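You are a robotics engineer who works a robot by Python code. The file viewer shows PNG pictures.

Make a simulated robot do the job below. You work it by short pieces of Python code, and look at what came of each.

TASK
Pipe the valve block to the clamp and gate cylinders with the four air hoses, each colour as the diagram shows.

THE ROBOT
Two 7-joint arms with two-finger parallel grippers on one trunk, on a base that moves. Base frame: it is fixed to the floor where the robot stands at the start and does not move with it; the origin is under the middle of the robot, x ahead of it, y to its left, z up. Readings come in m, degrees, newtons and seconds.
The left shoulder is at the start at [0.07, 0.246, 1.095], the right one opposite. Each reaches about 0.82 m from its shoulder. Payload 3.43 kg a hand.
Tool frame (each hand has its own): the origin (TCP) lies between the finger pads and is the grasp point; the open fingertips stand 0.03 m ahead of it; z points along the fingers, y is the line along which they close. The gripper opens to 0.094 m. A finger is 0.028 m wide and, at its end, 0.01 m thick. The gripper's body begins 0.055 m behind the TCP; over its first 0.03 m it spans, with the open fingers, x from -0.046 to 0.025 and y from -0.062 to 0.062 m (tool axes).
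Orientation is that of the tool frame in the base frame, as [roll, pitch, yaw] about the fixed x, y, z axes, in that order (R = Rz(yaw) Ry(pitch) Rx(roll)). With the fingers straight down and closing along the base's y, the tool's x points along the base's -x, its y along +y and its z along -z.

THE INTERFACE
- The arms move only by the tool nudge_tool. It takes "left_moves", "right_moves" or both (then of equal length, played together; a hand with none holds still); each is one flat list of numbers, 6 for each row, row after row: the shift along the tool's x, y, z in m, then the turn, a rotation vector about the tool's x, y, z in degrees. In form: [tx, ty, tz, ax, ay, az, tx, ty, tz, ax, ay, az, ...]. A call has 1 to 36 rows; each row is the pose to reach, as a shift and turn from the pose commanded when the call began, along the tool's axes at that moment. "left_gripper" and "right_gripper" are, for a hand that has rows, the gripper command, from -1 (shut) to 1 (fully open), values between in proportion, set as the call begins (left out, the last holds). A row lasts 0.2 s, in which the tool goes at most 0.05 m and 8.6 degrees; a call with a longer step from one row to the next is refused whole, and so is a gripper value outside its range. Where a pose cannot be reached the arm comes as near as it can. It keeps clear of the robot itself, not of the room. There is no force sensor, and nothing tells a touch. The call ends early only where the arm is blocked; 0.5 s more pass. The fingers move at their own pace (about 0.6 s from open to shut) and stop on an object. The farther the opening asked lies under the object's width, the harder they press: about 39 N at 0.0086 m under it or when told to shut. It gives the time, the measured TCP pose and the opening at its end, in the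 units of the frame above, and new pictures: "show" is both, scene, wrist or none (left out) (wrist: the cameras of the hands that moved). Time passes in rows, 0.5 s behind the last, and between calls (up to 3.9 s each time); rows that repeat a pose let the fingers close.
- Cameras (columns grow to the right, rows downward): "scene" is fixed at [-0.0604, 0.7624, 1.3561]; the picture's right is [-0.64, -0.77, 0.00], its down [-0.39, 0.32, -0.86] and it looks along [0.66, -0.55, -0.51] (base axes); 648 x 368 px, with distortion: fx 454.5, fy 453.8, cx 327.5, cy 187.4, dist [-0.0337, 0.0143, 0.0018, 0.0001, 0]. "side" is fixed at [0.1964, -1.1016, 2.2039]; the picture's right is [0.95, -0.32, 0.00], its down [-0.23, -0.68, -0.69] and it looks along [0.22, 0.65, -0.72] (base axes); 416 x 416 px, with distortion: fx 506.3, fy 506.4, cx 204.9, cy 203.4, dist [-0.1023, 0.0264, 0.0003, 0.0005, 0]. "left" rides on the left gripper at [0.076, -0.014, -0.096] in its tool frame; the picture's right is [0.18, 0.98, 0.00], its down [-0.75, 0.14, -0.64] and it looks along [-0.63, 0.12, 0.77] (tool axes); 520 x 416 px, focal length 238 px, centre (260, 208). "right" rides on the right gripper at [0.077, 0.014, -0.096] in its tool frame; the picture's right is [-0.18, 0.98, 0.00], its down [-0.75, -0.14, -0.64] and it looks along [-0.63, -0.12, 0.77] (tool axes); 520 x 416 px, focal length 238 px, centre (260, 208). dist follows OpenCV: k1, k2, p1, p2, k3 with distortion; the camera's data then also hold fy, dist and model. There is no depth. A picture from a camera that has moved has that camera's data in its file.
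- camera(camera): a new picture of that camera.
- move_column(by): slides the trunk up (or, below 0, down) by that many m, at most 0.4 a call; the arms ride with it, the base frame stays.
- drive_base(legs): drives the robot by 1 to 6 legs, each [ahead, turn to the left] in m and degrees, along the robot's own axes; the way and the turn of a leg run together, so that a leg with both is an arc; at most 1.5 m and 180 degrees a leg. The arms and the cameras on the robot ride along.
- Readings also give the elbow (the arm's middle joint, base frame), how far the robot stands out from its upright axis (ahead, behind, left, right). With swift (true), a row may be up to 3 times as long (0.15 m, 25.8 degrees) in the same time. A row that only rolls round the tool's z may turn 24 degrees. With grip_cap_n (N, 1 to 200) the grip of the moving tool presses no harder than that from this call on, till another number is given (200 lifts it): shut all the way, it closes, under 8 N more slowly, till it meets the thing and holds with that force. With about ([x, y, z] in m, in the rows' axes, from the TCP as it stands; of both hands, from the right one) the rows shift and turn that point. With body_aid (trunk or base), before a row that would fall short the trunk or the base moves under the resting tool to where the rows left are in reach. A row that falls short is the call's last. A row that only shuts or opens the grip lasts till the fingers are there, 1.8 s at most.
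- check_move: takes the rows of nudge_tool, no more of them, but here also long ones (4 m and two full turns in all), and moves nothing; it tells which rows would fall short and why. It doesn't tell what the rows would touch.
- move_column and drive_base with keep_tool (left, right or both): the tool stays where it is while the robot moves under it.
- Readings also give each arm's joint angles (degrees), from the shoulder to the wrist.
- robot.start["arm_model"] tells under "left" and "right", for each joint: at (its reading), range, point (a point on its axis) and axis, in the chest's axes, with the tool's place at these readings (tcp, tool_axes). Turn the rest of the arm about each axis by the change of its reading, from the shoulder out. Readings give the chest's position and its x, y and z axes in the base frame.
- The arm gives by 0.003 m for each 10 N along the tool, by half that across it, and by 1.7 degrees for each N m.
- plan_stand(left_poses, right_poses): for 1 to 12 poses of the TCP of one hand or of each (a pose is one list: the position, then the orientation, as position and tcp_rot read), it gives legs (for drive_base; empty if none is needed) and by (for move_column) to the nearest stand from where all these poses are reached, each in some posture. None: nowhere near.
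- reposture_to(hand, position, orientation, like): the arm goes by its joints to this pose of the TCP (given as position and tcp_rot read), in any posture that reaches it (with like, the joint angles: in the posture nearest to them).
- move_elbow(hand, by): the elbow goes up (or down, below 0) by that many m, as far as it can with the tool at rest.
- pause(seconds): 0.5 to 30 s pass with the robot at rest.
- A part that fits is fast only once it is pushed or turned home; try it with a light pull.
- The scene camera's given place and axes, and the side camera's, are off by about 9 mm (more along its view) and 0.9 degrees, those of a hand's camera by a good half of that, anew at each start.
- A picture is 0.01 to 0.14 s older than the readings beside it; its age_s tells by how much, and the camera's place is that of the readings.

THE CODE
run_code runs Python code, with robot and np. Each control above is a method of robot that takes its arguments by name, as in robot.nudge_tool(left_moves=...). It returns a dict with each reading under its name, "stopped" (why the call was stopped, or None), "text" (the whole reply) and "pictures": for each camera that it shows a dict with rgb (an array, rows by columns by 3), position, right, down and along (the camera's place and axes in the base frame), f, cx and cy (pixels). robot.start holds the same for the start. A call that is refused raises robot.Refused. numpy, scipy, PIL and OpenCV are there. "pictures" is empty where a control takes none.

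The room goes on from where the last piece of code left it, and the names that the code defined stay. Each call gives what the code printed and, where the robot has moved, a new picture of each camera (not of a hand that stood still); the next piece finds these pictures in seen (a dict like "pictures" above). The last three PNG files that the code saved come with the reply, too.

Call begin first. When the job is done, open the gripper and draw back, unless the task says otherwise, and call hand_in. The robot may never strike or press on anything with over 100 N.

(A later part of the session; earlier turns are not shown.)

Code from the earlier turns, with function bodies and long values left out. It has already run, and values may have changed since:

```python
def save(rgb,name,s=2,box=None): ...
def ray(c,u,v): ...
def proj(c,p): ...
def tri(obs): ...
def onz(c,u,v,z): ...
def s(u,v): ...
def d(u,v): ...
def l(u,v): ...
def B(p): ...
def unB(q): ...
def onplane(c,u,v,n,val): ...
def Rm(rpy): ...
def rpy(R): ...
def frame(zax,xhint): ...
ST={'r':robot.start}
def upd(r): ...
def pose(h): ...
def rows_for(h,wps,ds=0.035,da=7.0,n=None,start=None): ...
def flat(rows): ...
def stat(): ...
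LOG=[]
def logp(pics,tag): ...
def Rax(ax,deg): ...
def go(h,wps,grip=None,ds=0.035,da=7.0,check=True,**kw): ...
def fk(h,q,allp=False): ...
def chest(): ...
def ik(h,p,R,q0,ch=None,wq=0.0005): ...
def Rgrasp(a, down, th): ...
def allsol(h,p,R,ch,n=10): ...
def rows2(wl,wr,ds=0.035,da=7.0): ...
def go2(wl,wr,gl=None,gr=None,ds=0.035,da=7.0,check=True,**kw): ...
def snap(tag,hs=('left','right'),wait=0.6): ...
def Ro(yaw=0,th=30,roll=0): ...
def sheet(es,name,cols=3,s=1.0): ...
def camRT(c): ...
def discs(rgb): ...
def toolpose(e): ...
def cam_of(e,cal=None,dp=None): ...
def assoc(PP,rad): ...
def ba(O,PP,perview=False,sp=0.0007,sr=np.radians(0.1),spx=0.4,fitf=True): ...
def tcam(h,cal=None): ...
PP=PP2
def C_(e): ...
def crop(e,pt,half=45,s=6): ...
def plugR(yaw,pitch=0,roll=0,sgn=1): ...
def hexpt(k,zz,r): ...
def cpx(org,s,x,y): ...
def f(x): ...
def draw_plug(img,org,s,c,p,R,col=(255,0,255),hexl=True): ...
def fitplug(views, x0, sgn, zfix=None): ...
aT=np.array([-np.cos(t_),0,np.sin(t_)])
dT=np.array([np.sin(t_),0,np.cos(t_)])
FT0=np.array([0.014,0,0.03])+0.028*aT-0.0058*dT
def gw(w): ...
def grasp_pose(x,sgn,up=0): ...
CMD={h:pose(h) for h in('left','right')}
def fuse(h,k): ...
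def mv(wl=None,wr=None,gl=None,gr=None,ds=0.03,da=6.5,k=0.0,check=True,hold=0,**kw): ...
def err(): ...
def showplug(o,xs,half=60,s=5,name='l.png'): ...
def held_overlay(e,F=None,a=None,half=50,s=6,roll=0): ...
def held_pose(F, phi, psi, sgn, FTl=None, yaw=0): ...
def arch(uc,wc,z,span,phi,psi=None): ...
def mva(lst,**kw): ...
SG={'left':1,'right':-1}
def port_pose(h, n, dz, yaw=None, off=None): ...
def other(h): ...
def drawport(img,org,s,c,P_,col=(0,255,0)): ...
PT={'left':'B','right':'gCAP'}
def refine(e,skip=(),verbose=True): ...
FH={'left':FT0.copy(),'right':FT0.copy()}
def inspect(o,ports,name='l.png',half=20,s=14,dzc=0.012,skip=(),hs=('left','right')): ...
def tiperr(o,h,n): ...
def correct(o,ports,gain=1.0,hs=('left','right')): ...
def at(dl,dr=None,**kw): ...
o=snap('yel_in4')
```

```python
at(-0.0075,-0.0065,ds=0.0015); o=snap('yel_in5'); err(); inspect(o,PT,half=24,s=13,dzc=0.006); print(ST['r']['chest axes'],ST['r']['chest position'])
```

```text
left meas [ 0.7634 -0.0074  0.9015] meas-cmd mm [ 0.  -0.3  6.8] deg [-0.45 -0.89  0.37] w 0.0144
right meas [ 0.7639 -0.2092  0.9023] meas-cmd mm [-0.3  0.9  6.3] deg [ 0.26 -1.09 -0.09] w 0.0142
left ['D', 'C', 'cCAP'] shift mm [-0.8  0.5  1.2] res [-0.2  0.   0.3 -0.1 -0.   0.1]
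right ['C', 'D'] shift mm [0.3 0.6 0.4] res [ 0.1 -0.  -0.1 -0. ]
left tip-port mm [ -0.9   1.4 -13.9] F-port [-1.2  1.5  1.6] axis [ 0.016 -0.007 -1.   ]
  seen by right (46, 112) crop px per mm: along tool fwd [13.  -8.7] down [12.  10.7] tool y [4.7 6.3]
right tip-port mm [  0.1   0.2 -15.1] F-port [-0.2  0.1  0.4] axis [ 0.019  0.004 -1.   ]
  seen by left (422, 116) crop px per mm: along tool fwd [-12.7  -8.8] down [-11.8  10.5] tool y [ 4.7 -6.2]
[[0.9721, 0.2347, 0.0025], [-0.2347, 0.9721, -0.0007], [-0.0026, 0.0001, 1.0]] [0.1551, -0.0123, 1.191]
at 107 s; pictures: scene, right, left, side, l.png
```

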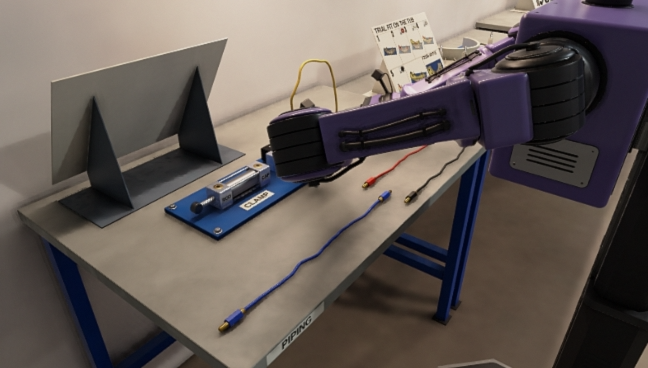

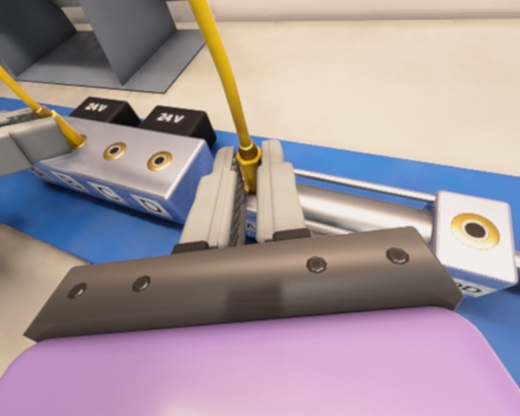

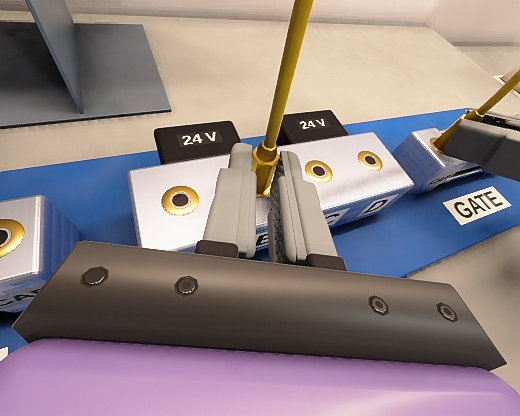

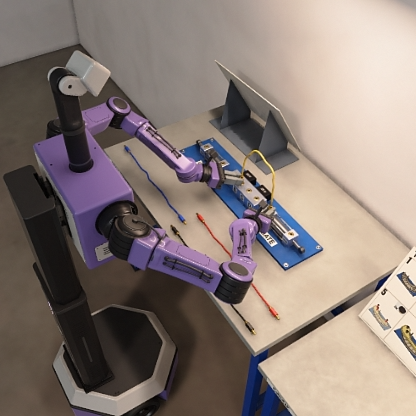

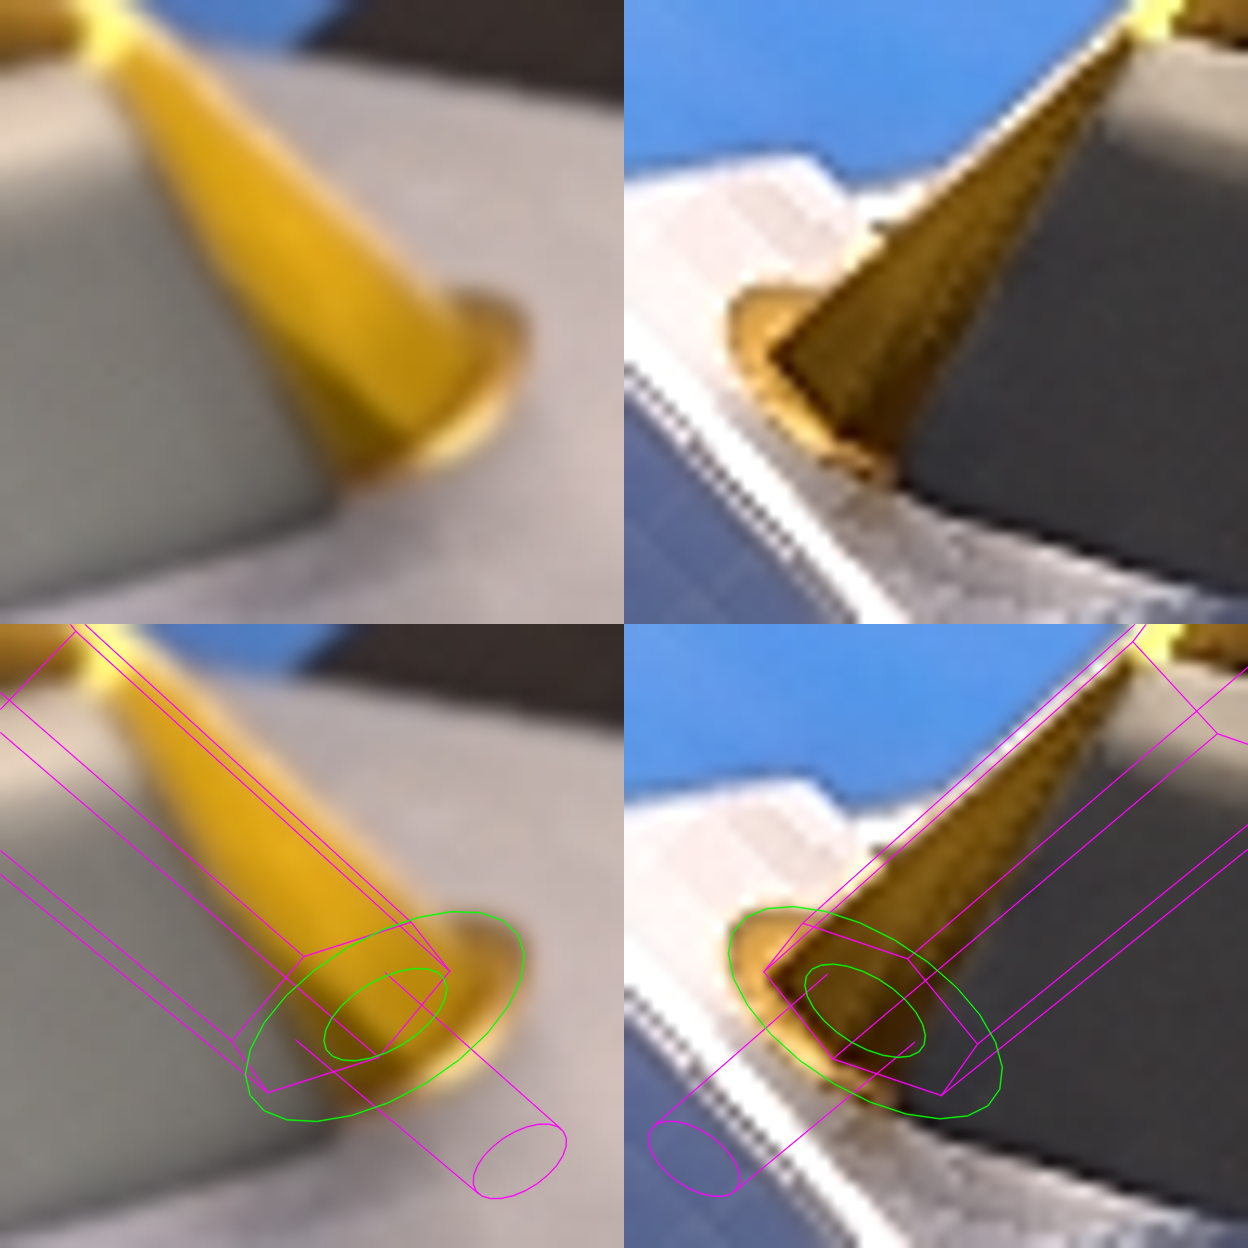

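```python
_discs=discs
def discs(rgb): return [q for q in _discs(rgb) if 12<q[0]<508 and 12<q[1]<404]
def depth(o):
    for h in('left','right'):
        refine(o[h],verbose=False); p,R=o[h]['tp']; print('   ',h,'F-port mm',(B(p+R@FH[h]-PP[PT[h]])*1000).round(1),end='')
    print('  tilt',ST['r']['chest axes'][0][2])
depth(o)
at(-0.009,-0.008,ds=0.0015); o=snap('yel_in6'); print('push'); depth(o)
at(-0.0005,0.0005,ds=0.003); o=snap('yel_neutral'); print('neutral'); depth(o)
at(0.003,0.004,ds=0.002); o=snap('yel_pull'); print('pull'); depth(o); err()
inspect(o,PT,half=24,s=13,dzc=0.006)
at(-0.001,0.0,ds=0.002)
```

```text
left F-port mm [-0.4  0.4  0.5]    right F-port mm [-0.2  0.1  0.4]  tilt 0.0025
push
    left F-port mm [-0.5  0.5  0.5]    right F-port mm [-0.3  0.1  0.4]  tilt 0.003
neutral
    left F-port mm [-0.   0.4  0.4]    right F-port mm [-0.   0.3  0.3]  tilt -0.0003
pull
    left F-port mm [-0.2  0.7  0.9]    right F-port mm [0.2 0.3 0.3]  tilt -0.0017
left meas [ 0.7641 -0.0072  0.9037] meas-cmd mm [ 0.8 -0.2 -1.5] deg [-0.13  0.72  0.04] w 0.0144
right meas [ 0.7666 -0.2083  0.9033] meas-cmd mm [ 2.3  1.8 -3.2] deg [ 0.01  0.56 -0.08] w 0.0142
left ['D', 'C'] shift mm [ 0.2 -0.5 -0.1] res [-0.1 -0.   0.2 -0. ]
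right ['C', 'D'] shift mm [-0.3  0.8  0.5] res [ 0.   0.  -0.1 -0. ]
left tip-port mm [ -0.4   0.7 -14.6] F-port [-0.2  0.7  0.9] axis [-0.013 -0.001 -1.   ]
  seen by right (45, 112) crop px per mm: along tool fwd [13.1 -8.6] down [12.2 10.4] tool y [4.7 6.4]
right tip-port mm [  0.    0.3 -15.2] F-port [0.2 0.3 0.3] axis [-0.009  0.001 -1.   ]
  seen by left (423, 115) crop px per mm: along tool fwd [-12.9  -8.8] down [-12.2  10.3] tool y [ 4.7 -6.4]
at 112 s; pictures: scene, side, l.png
```

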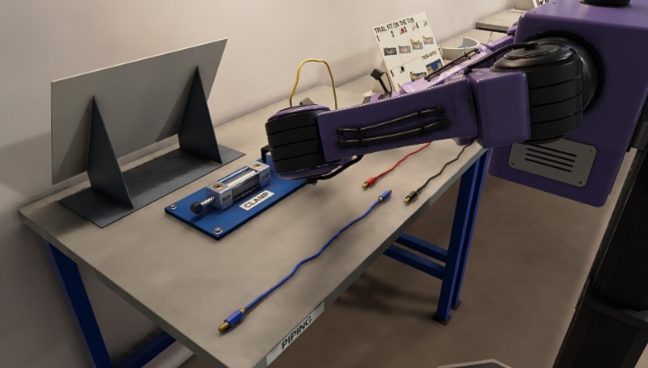

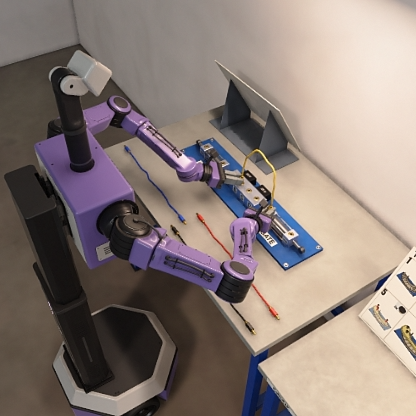

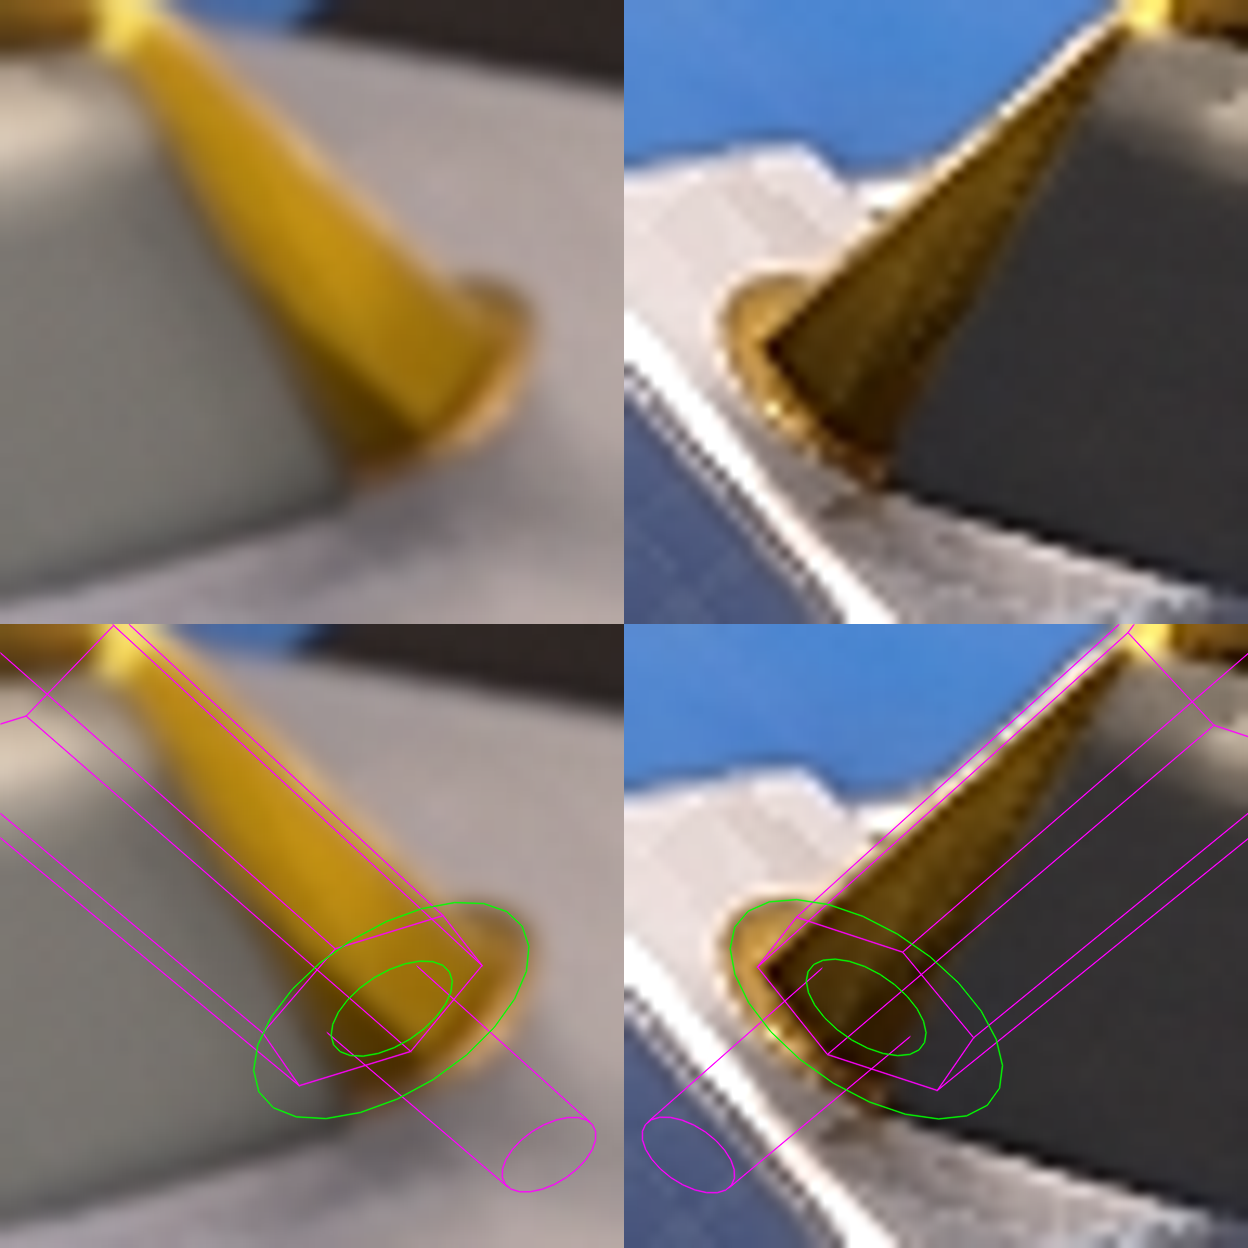

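```python
def release():
    mv([CMD['left']],[CMD['right']],gl=gw(0.026),gr=gw(0.026),hold=3); err()
    w={h:[(CMD[h][0]-CMD[h][1][:,2]*0.05,CMD[h][1])] for h in CMD}
    mv(w['left'],w['right'],ds=0.008)
release(); o=snap('yel_released')
save(o['left']['c']['rgb'],'l.png',2.5); save(o['right']['c']['rgb'],'r.png',2.5)
# rough plug positions from earlier calibrated pictures
for i,e in enumerate(LOG[:12]): print(i,e['cam'],e['tag'])
e=[e for e in LOG if e['cam']=='right' and e['tag']=='drive1'][0]
for nm,uv in{'redL':(267,48),'redR':(0,89)}.items(): print(nm,B(onz(C_(e),*uv,0.8275)))
e=LOG[2]
for nm,uv in{'redL':(116,91),'blkL':(79.5,5),'blueR':(80,48),'blueL':(432.5,31),'yelL':(278,134.5)}.items(): print(nm,B(onz(C_(e),*uv,0.8275)))
```

```text
left meas [ 0.7619 -0.0067  0.9004] meas-cmd mm [-1.5  0.4 -0.8] deg [-0.13 -0.05 -0.12] w 0.0262
right meas [ 0.7646 -0.2097  0.9015] meas-cmd mm [ 0.4  0.5 -1. ] deg [ 0.15 -0.15 -0.15] w 0.0263
0 scene start
1 right start
2 left start
3 side start
4 scene drive1
5 right drive1
6 left drive1
7 side drive1
8 left back
9 left diagram
10 right diagram
11 left ins_high
redL [ 0.5873 -0.0223  0.8275]
redR [ 0.5695 -0.5417  0.8275]
redL [ 0.5864 -0.0211  0.8275]
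blkL [ 0.477  -0.0245  0.8275]
blueR [ 0.5253 -0.0496  0.8275]
blueL [0.526  0.4733 0.8275]
yelL [0.6731 0.2498 0.8275]
at 116 s; pictures: scene, right, left, side, l.png, r.png
```

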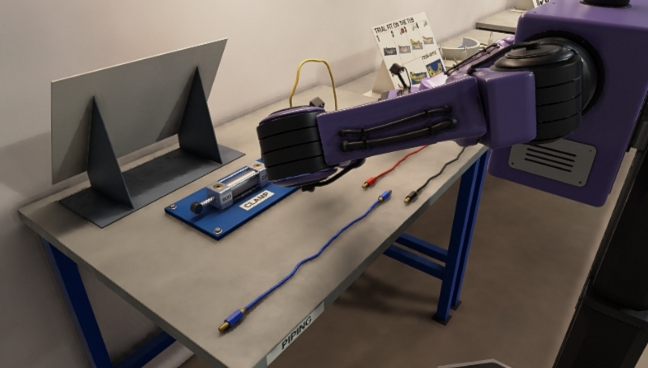

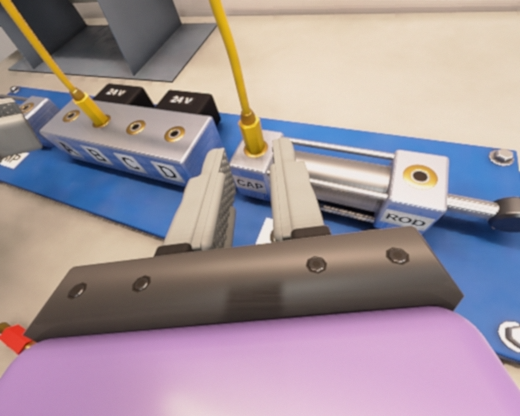

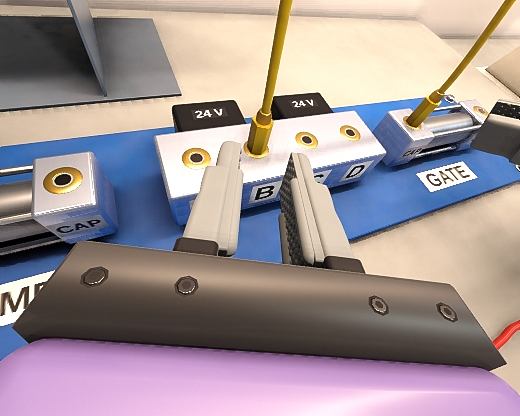

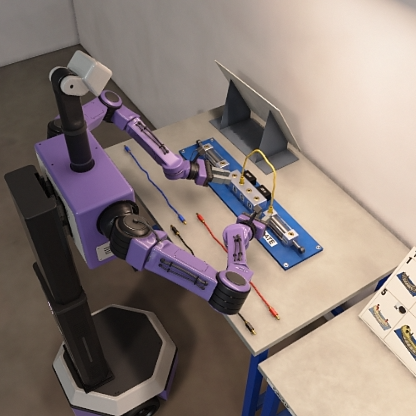

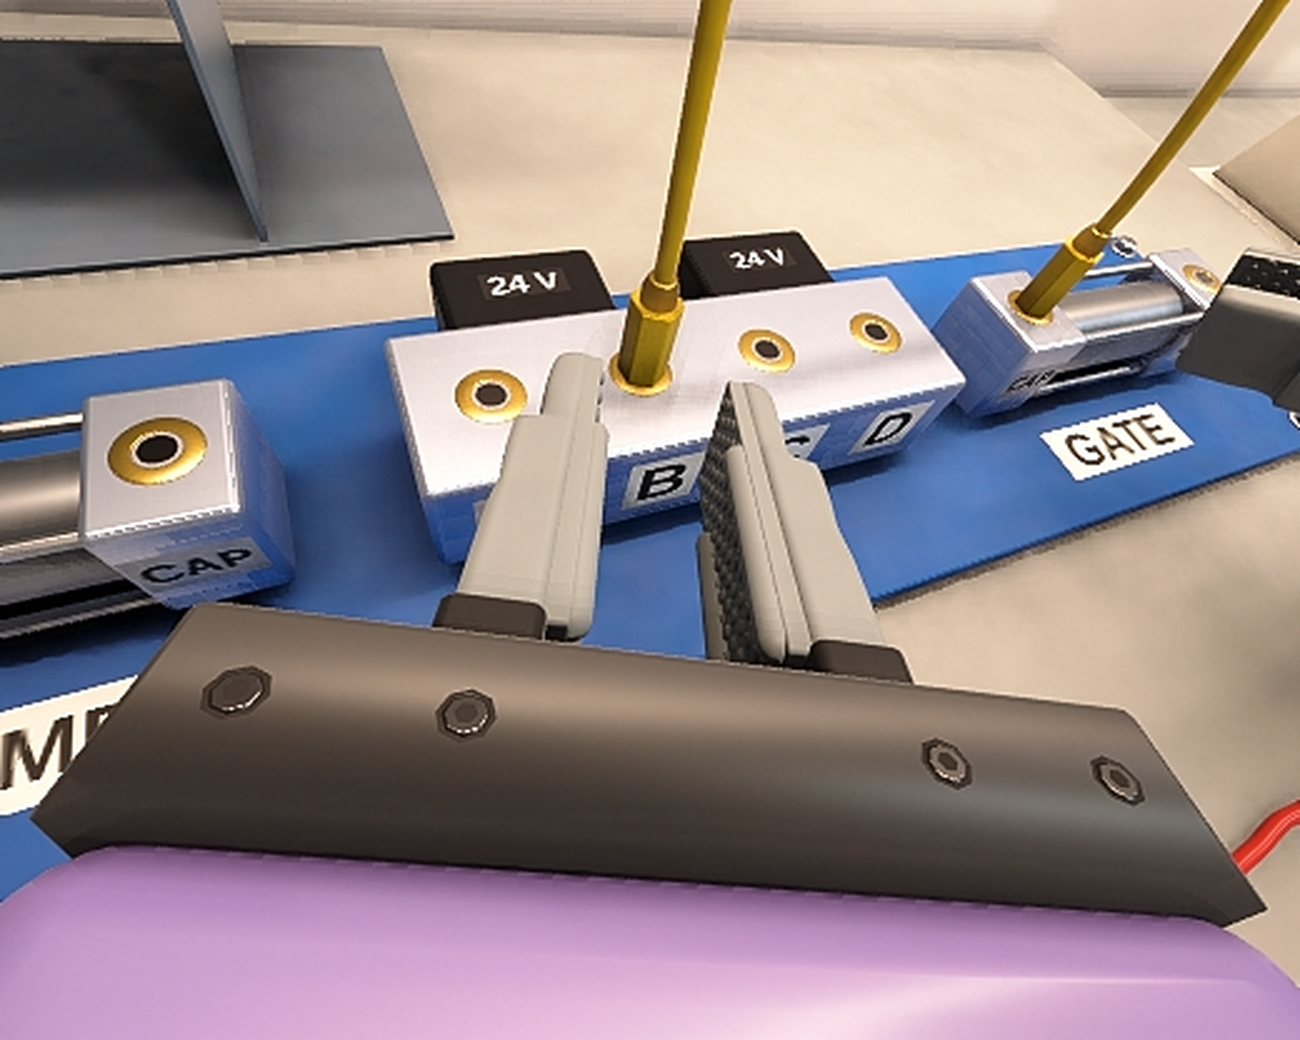

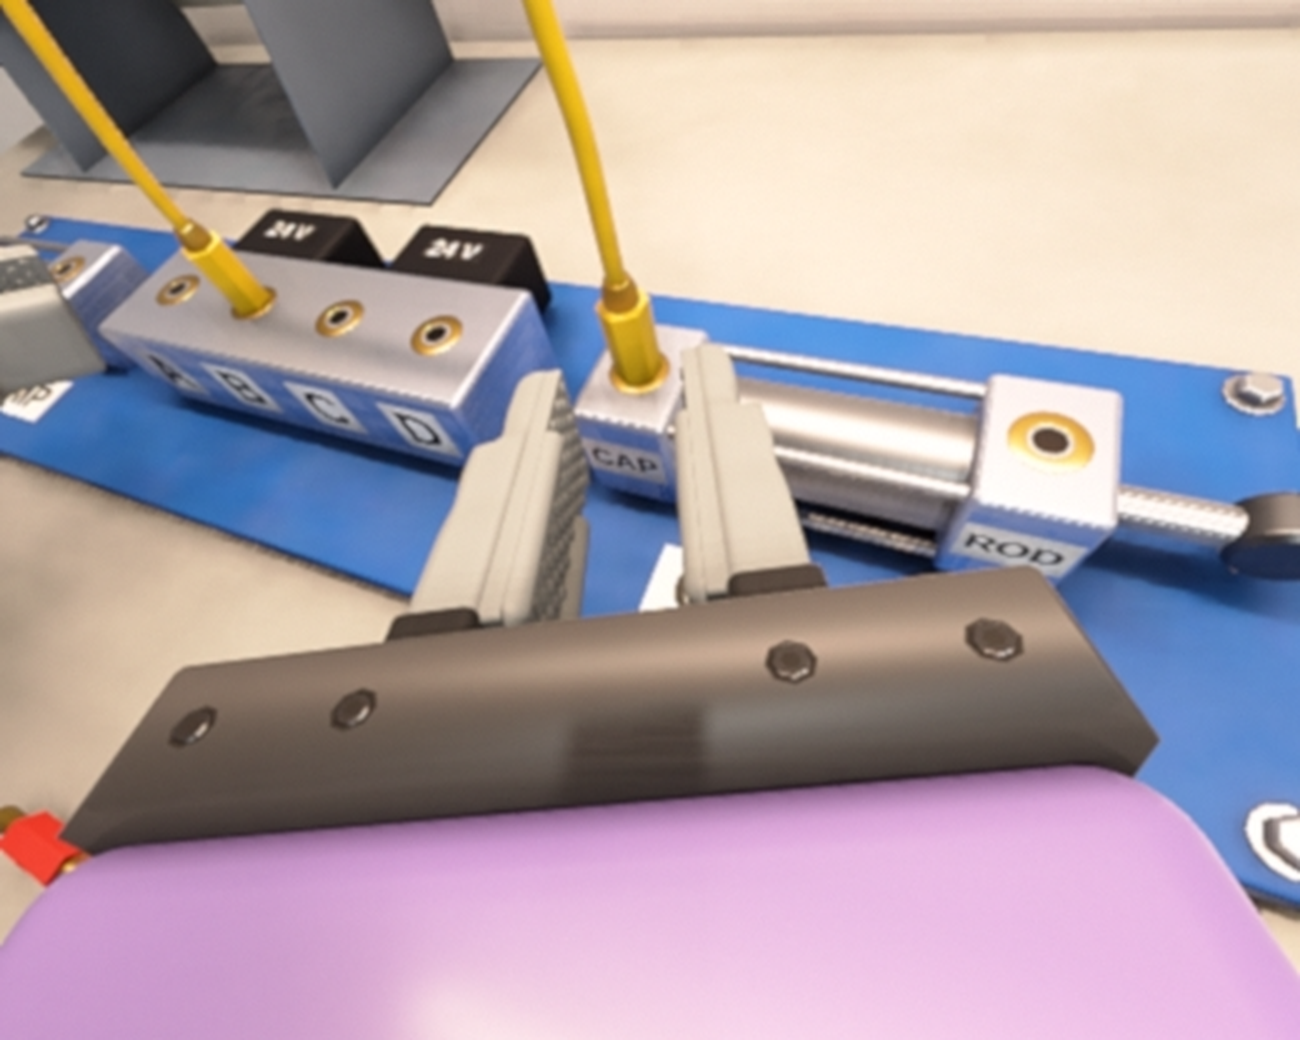

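```python
fuse('left',0.3); fuse('right',0.3)
r=mva([(0.70,-0.13,0.96,0.25,90),(0.65,-0.19,0.96,0.35,60),(0.60,-0.25,0.94,0.44,30),(0.58,-0.283,0.89,0.486,0)],ds=0.025,da=6.5); err()
rL=np.array([0.586,-0.038,0.8275,-2,0]); rR=np.array([0.571,-0.526,0.8275,-2,0])
r=mv([grasp_pose(rL,1,0.04)],[grasp_pose(rR,-1,0.04)],gl=gw(0.034),gr=gw(0.034),ds=0.012); o=snap('red_pre'); err(); stat()
showplug(o,(rL,rR),half=50,s=7)
```

```text
left meas [ 0.5795 -0.0662  0.9189] meas-cmd mm [-0.5 -1.1  1.7] deg [-0.   -0.    0.37] w 0.0262
right meas [ 0.5799 -0.5015  0.9168] meas-cmd mm [-0.1 -0.6 -0.4] deg [-0.1   0.09 -0.17] w 0.0263
left meas [ 0.5858 -0.0638  0.8949] meas-cmd mm [ 0.6 -0.7  0.2] deg [-0.    0.    0.07] w 0.0345
right meas [ 0.5719 -0.5008  0.895 ] meas-cmd mm [0.1 0.1 0.3] deg [-0.1  -0.09 -0.1 ] w 0.0345
left B [ 0.5858 -0.0638  0.8949] z [ 0.012  0.342 -0.94 ] x [-0.032 -0.939 -0.342] w 0.0345 q [97.6, -1.3, 63.0, 84.8, 66.3, 100.9, -40.7] elb [0.51  0.167 1.218]
right B [ 0.5719 -0.5008  0.895 ] z [-0.011 -0.343 -0.939] x [ 0.035  0.938 -0.344] w 0.0345 q [63.8, 82.8, 98.2, 112.8, 30.3, 104.6, -86.8] elb [ 0.285 -0.576  1.164]
t 123.0 base [ 0.1533 -0.0488] 13.7 chest z 1.1892 [-0.769, 0.071]
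left (211, 81)
right (201, 78)
at 123 s; pictures: scene, right, left, side, l.png
```

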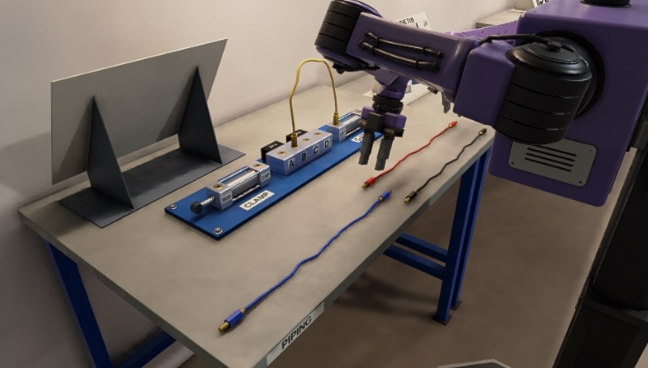

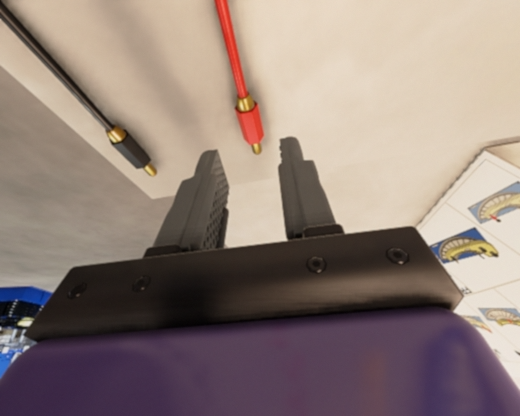

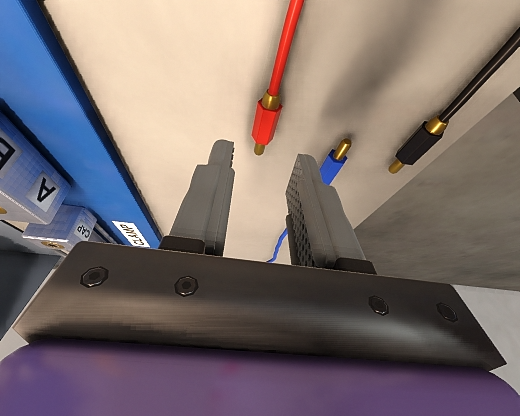

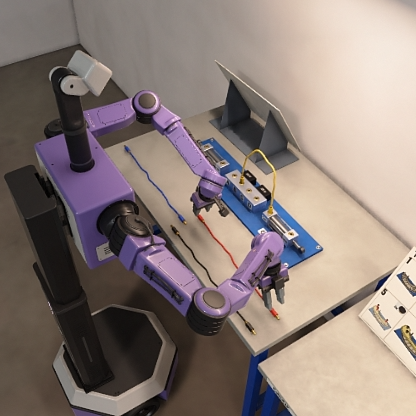

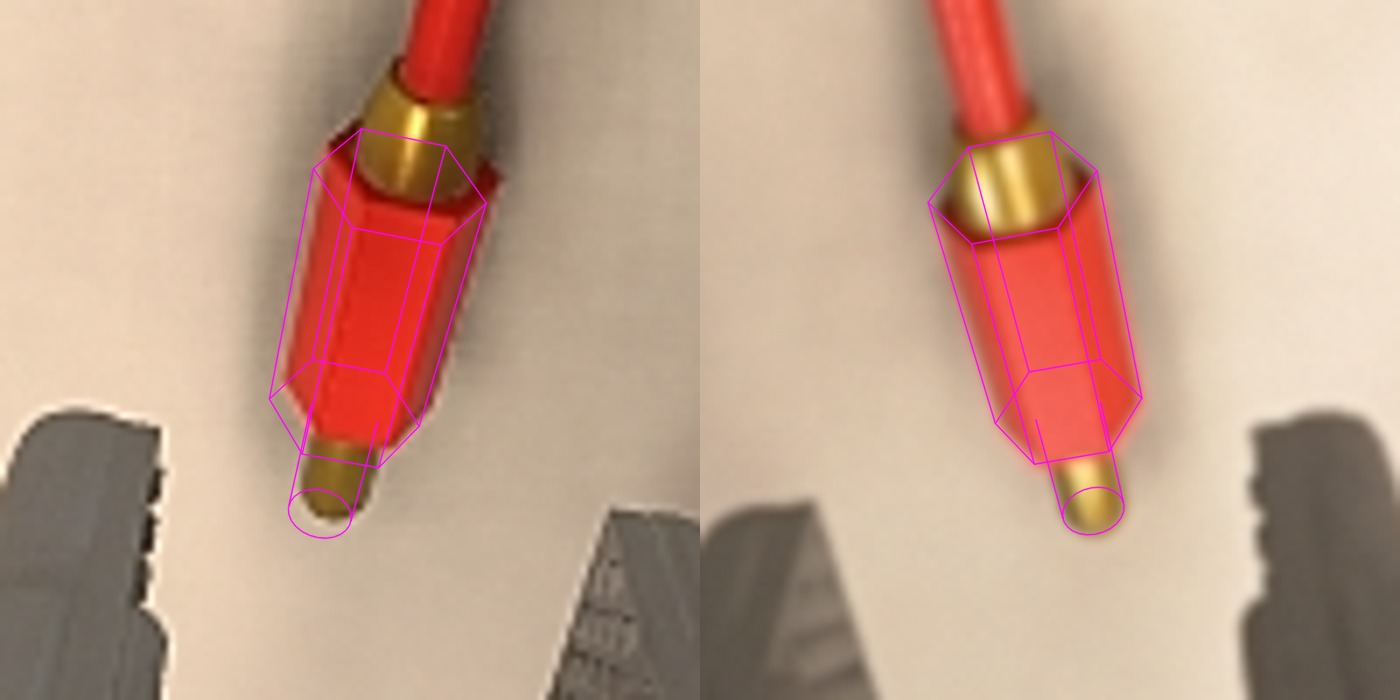

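```python
rL=fitplug([(o['left'],(211,81),7,{('r',0):(327,148),('r',1):(364,198),('r',2):(455,217),('r',3):(502,177),('f',0):(285,378),('f',1):(315,435),('f',2):(393,449),('f',3):(433,405)})],rL[:3],1,zfix=0.8275)
rL[2]=0.8275; fuse('left',0.25); fuse('right',0.25)
r=mv([grasp_pose(rL,1,0.015),grasp_pose(rL,1,0.0005)],[grasp_pose(rR,-1,0.015),grasp_pose(rR,-1,0.0005)],ds=0.006); o1=snap('red_down'); err()
sheet([held_overlay(o1[h],half=45,s=7)[1] for h in('left','right')],'l.png',2)
```

```text
plug [ 0.5849 -0.0407  0.8274 -1.2625  0.4208] rms px 0.25861477086154716
left meas [ 0.5838 -0.0659  0.8568] meas-cmd mm [-0.5 -0.1  1.6] deg [ 0.2   0.09 -0.14] w 0.0345
right meas [ 0.5718 -0.4996  0.8545] meas-cmd mm [-0.1  1.3 -0.7] deg [-0.1  -0.09 -0.1 ] w 0.0345
at 126 s; pictures: scene, right, left, side, l.png
```

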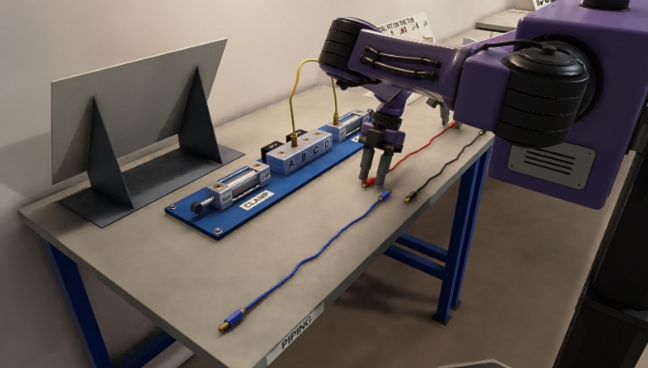

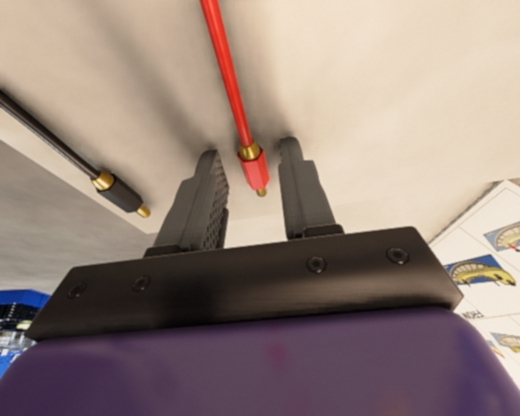

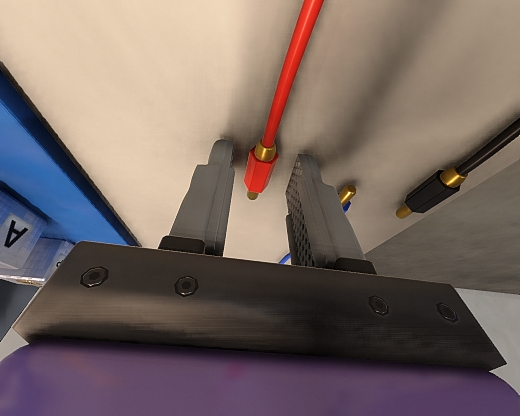

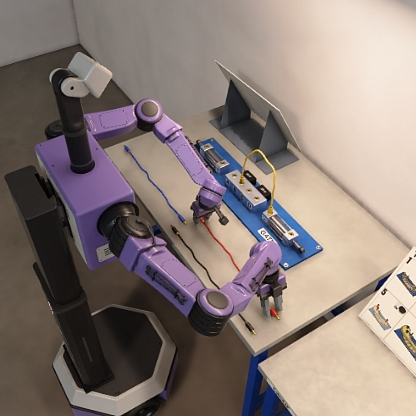

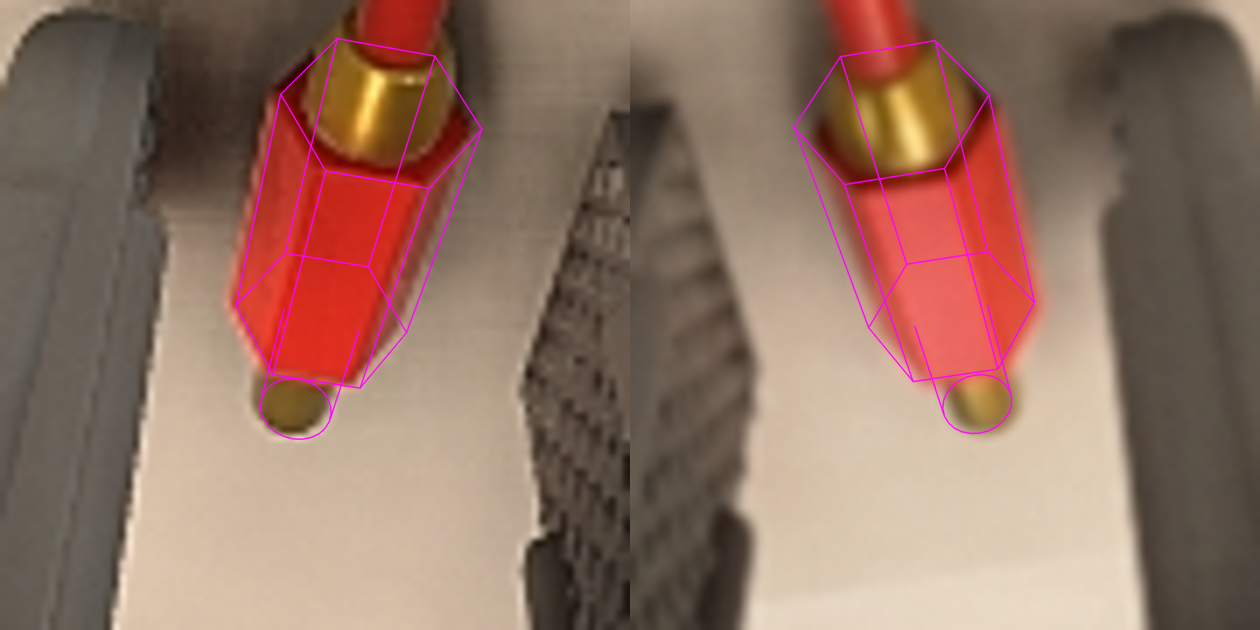

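```python
r=mv([CMD['left']],[CMD['right']],gl=-1,gr=-1,hold=4); err()
assert 0.012<ST['r']['left_gripper_width']<0.017 and 0.012<ST['r']['right_gripper_width']<0.017
r=mv([grasp_pose(rL,1,0.02)],[grasp_pose(rR,-1,0.02)],ds=0.01)
r=mva([(0.58,-0.28,0.89,0.475,10),(0.59,-0.25,0.93,0.45,30),(0.61,-0.20,0.94,0.41,45),(0.63,-0.14,0.95,0.36,60)],ds=0.02,da=5)
r=mva([(0.66,-0.07,0.95,0.30,75),(0.70,0.0,0.95,0.25,90)],ds=0.02,da=5); err(); stat()
o=snap('red_arch')
sheet([held_overlay(o[h],half=45,s=7)[1] for h in('left','right')],'l.png',2)
```

```text
left meas [ 0.584  -0.0661  0.8566] meas-cmd mm [-0.4 -0.3  1.4] deg [ 0.2   0.09 -0.14] w 0.0142
right meas [ 0.572  -0.5     0.8548] meas-cmd mm [ 0.1  0.9 -0.4] deg [-0.1  -0.09 -0.1 ] w 0.0142
left meas [0.6725 0.1262 0.9755] meas-cmd mm [-0.3  1.2  0.4] deg [-0.14 -0.2   0.09] w 0.0142
right meas [ 0.6729 -0.123   0.9757] meas-cmd mm [0.1 2.  0.6] deg [-0.14 -0.   -0.01] w 0.0142
left B [0.6725 0.1262 0.9755] z [ 0.941  0.001 -0.339] x [0.339 0.003 0.941] w 0.0142 q [81.5, 57.3, 69.7, 130.2, -31.2, 85.8, 77.8] elb [0.396 0.43  1.149]
right B [ 0.6729 -0.123   0.9757] z [ 0.94  -0.001 -0.342] x [0.342 0.002 0.94 ] w 0.0142 q [71.7, 38.7, 80.6, 123.0, -35.9, 102.1, 65.9] elb [ 0.454 -0.452  1.106]
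t 135.7 base [ 0.1533 -0.0488] 13.7 chest z 1.1872 [-0.769, 0.071]
at 136 s; pictures: scene, right, left, side, l.png
```

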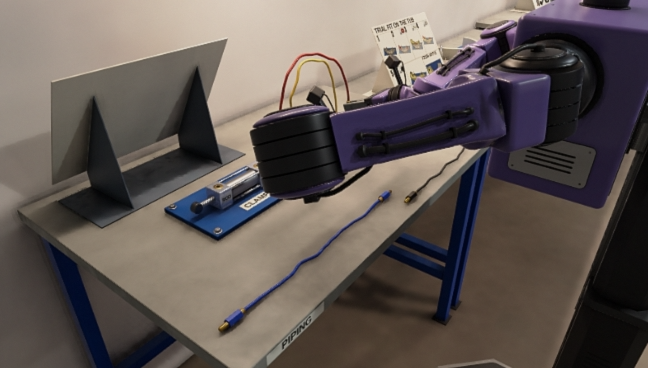

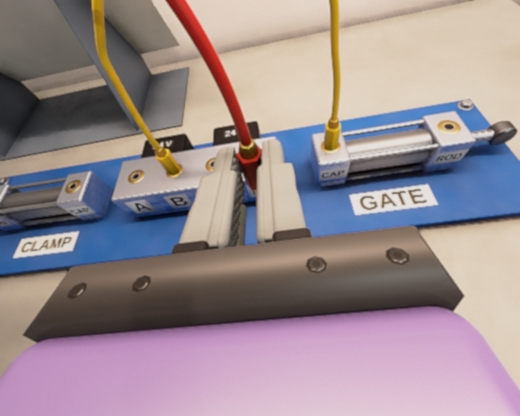

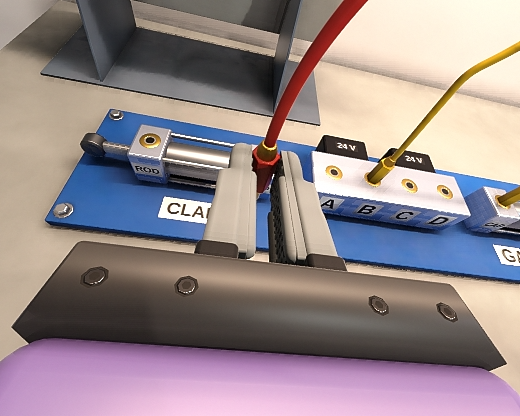

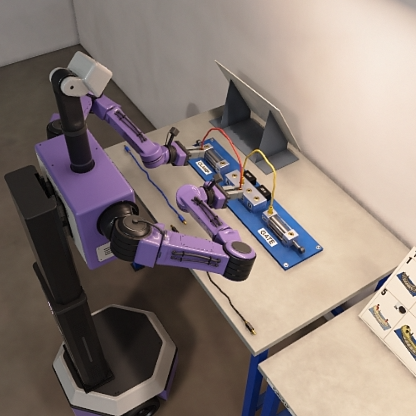

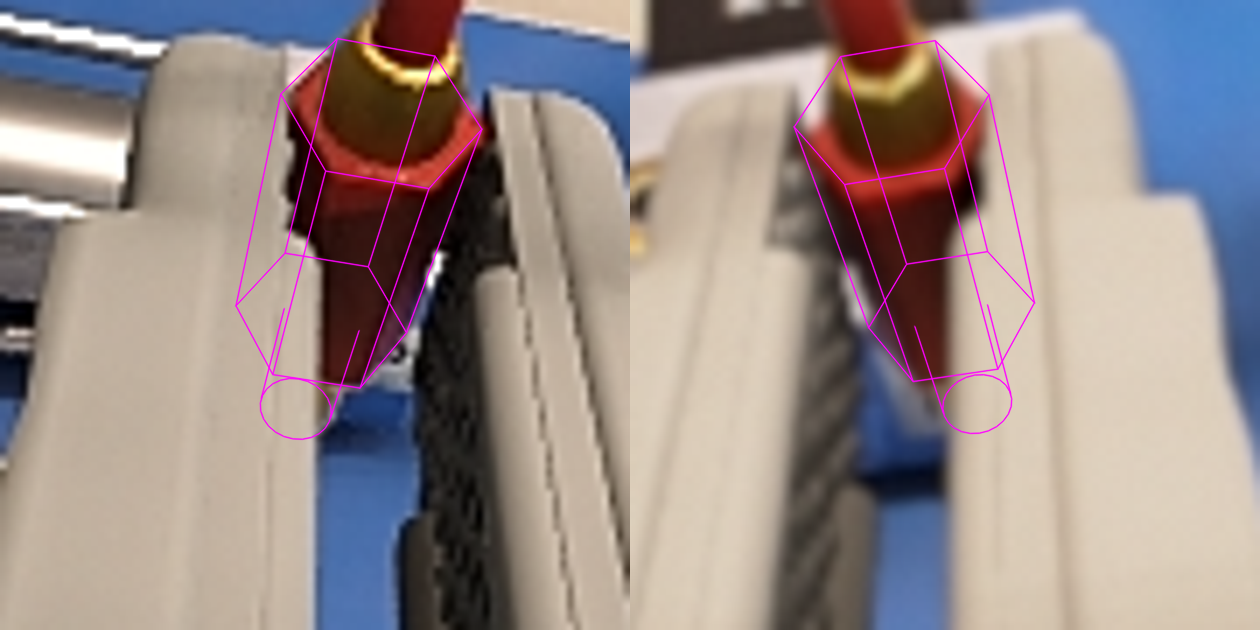

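```python
fuse('left',0.25); fuse('right',0.25)
PT={'left':'cCAP','right':'C'}; OFF={'left':np.zeros(3),'right':np.zeros(3)}; FH={'left':FT0-0.0002*dT,'right':FT0-0.0005*dT}
def approach():
    w={h:[port_pose(h,PT[h],0.04,off=np.array([-0.05,0.01*SG[h],0])),port_pose(h,PT[h],0.034),port_pose(h,PT[h],0.027)] for h in PT}
    return mv(w['left'],w['right'],ds=0.01,da=4)
approach(); o=snap('red_hover'); err(); inspect(o,PT,half=24,s=13)
```

```text
left meas [0.7639 0.1242 0.9294] meas-cmd mm [0.4 0.7 0.5] deg [-0.05 -0.2   0.06] w 0.0142
right meas [ 0.7636 -0.0789  0.9296] meas-cmd mm [ 0.2 -0.3  0.3] deg [-0.15  0.15 -0.12] w 0.0142
left ['C', 'A'] shift mm [-0.1 -0.9  0.1] res [-0.1 -0.1  0.2  0.1]
right ['A', 'D'] shift mm [-0.2  0.4 -0.3] res [ 0.   0.1 -0.  -0. ]
left tip-port mm [ 0.5  0.2 11.5] F-port [ 0.5  0.2 27. ] axis [ 0.003 -0.001 -1.   ]
  seen by right (63, 126) crop px per mm: along tool fwd [12.9 -8.6] down [12.  10.6] tool y [4.8 6.4]
right tip-port mm [-0.6 -0.2 11.6] F-port [-0.6 -0.2 27.1] axis [-0.002 -0.002 -1.   ]
  seen by left (405, 131) crop px per mm: along tool fwd [-13.1  -8.8] down [-12.2  10.5] tool y [ 4.7 -6.4]
at 140 s; pictures: scene, right, left, side, l.png
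```

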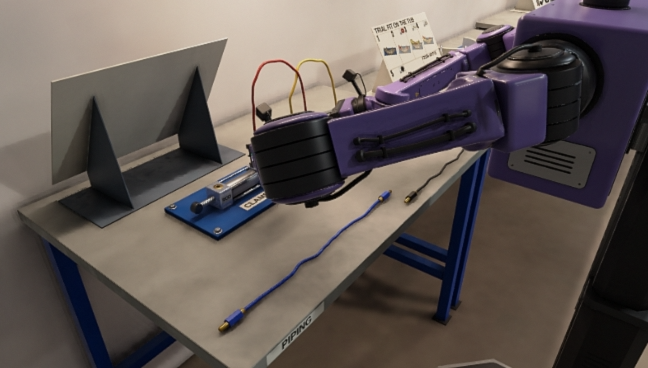

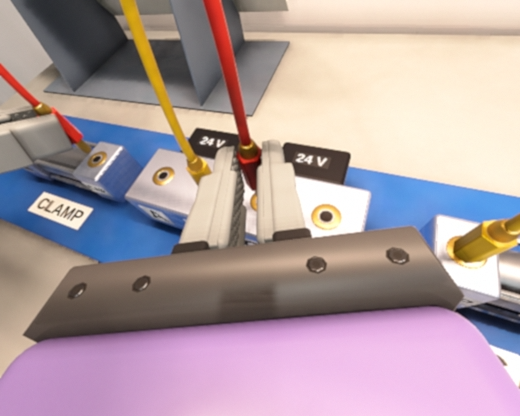

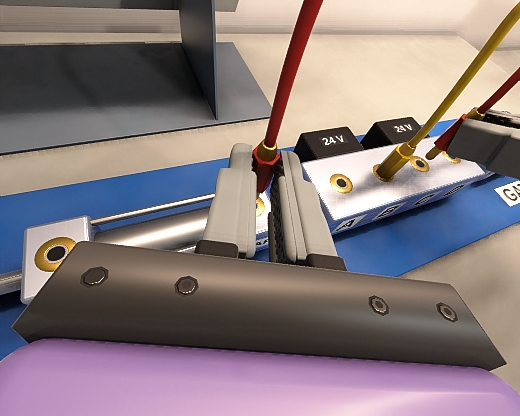

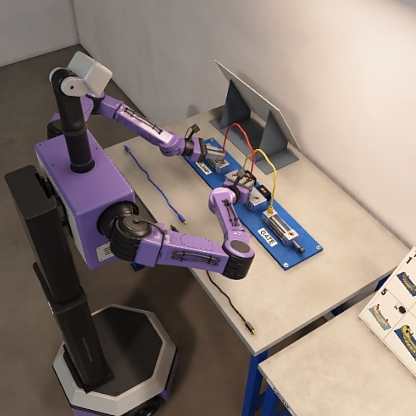

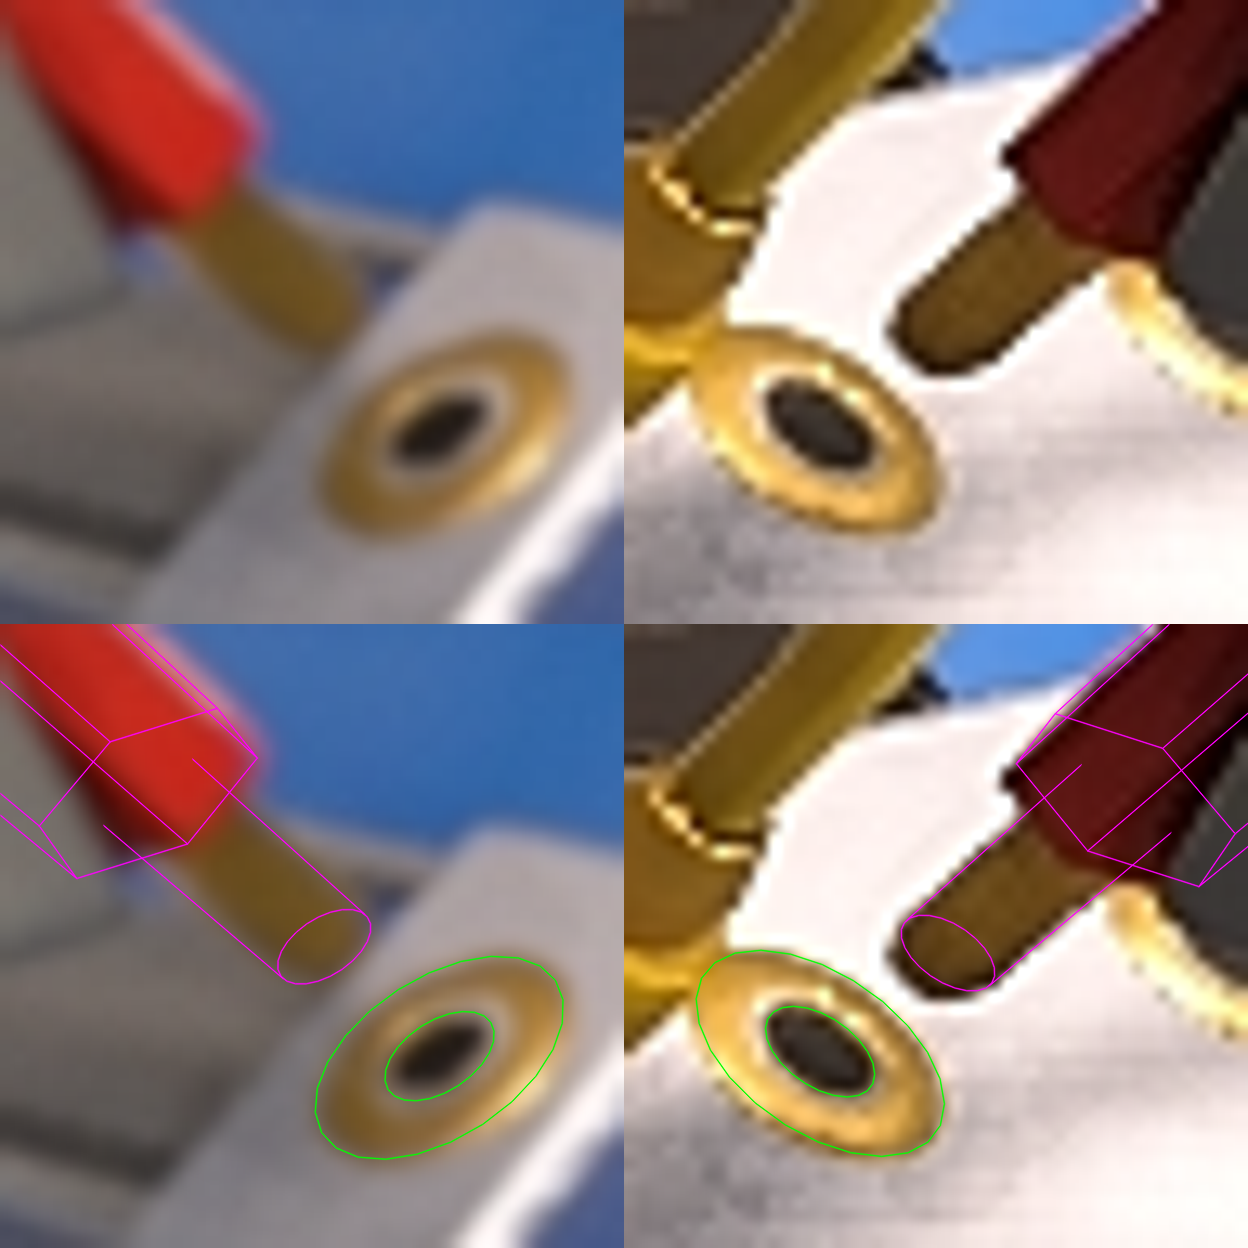

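```python
FH['right']=FH['right']+0.001*aT
correct(o,PT,0.8); at(0.019,0.020); at(0.0105,0.0115,ds=0.002); o=snap('red_in1'); err(); inspect(o,PT,half=24,s=13,dzc=0.006)
```

```text
left OFF [-0.4115 -0.1724  0.    ]
right OFF [0.4746 0.1918 0.    ]
left meas [0.7623 0.1236 0.9126] meas-cmd mm [-0.8  0.2  0.2] deg [-0.04 -0.31  0.05] w 0.0142
right meas [ 0.7634 -0.0773  0.9149] meas-cmd mm [-0.6  1.1  1.1] deg [-0.31 -0.15 -0.47] w 0.0142
left ['A'] shift mm [ 0.5 -0.2  0.5] res [ 0. -0.]
right ['A', 'D'] shift mm [ 0.4 -0.3 -0.3] res [ 0.   0.1  0.  -0.1]
left tip-port mm [-0.1  0.1 -3.4] F-port [-0.2  0.1 12.1] axis [ 0.005 -0.001 -1.   ]
  seen by right (55, 121) crop px per mm: along tool fwd [13.  -8.6] down [11.9 10.6] tool y [4.9 6.5]
right tip-port mm [-0.1  0.2 -3.4] F-port [-0.1  0.3 12.1] axis [ 0.004 -0.005 -1.   ]
  seen by left (412, 124) crop px per mm: along tool fwd [-13.   -8.8] down [-12.1  10.6] tool y [ 4.8 -6.4]
at 143 s; pictures: scene, right, left, side, l.png
```

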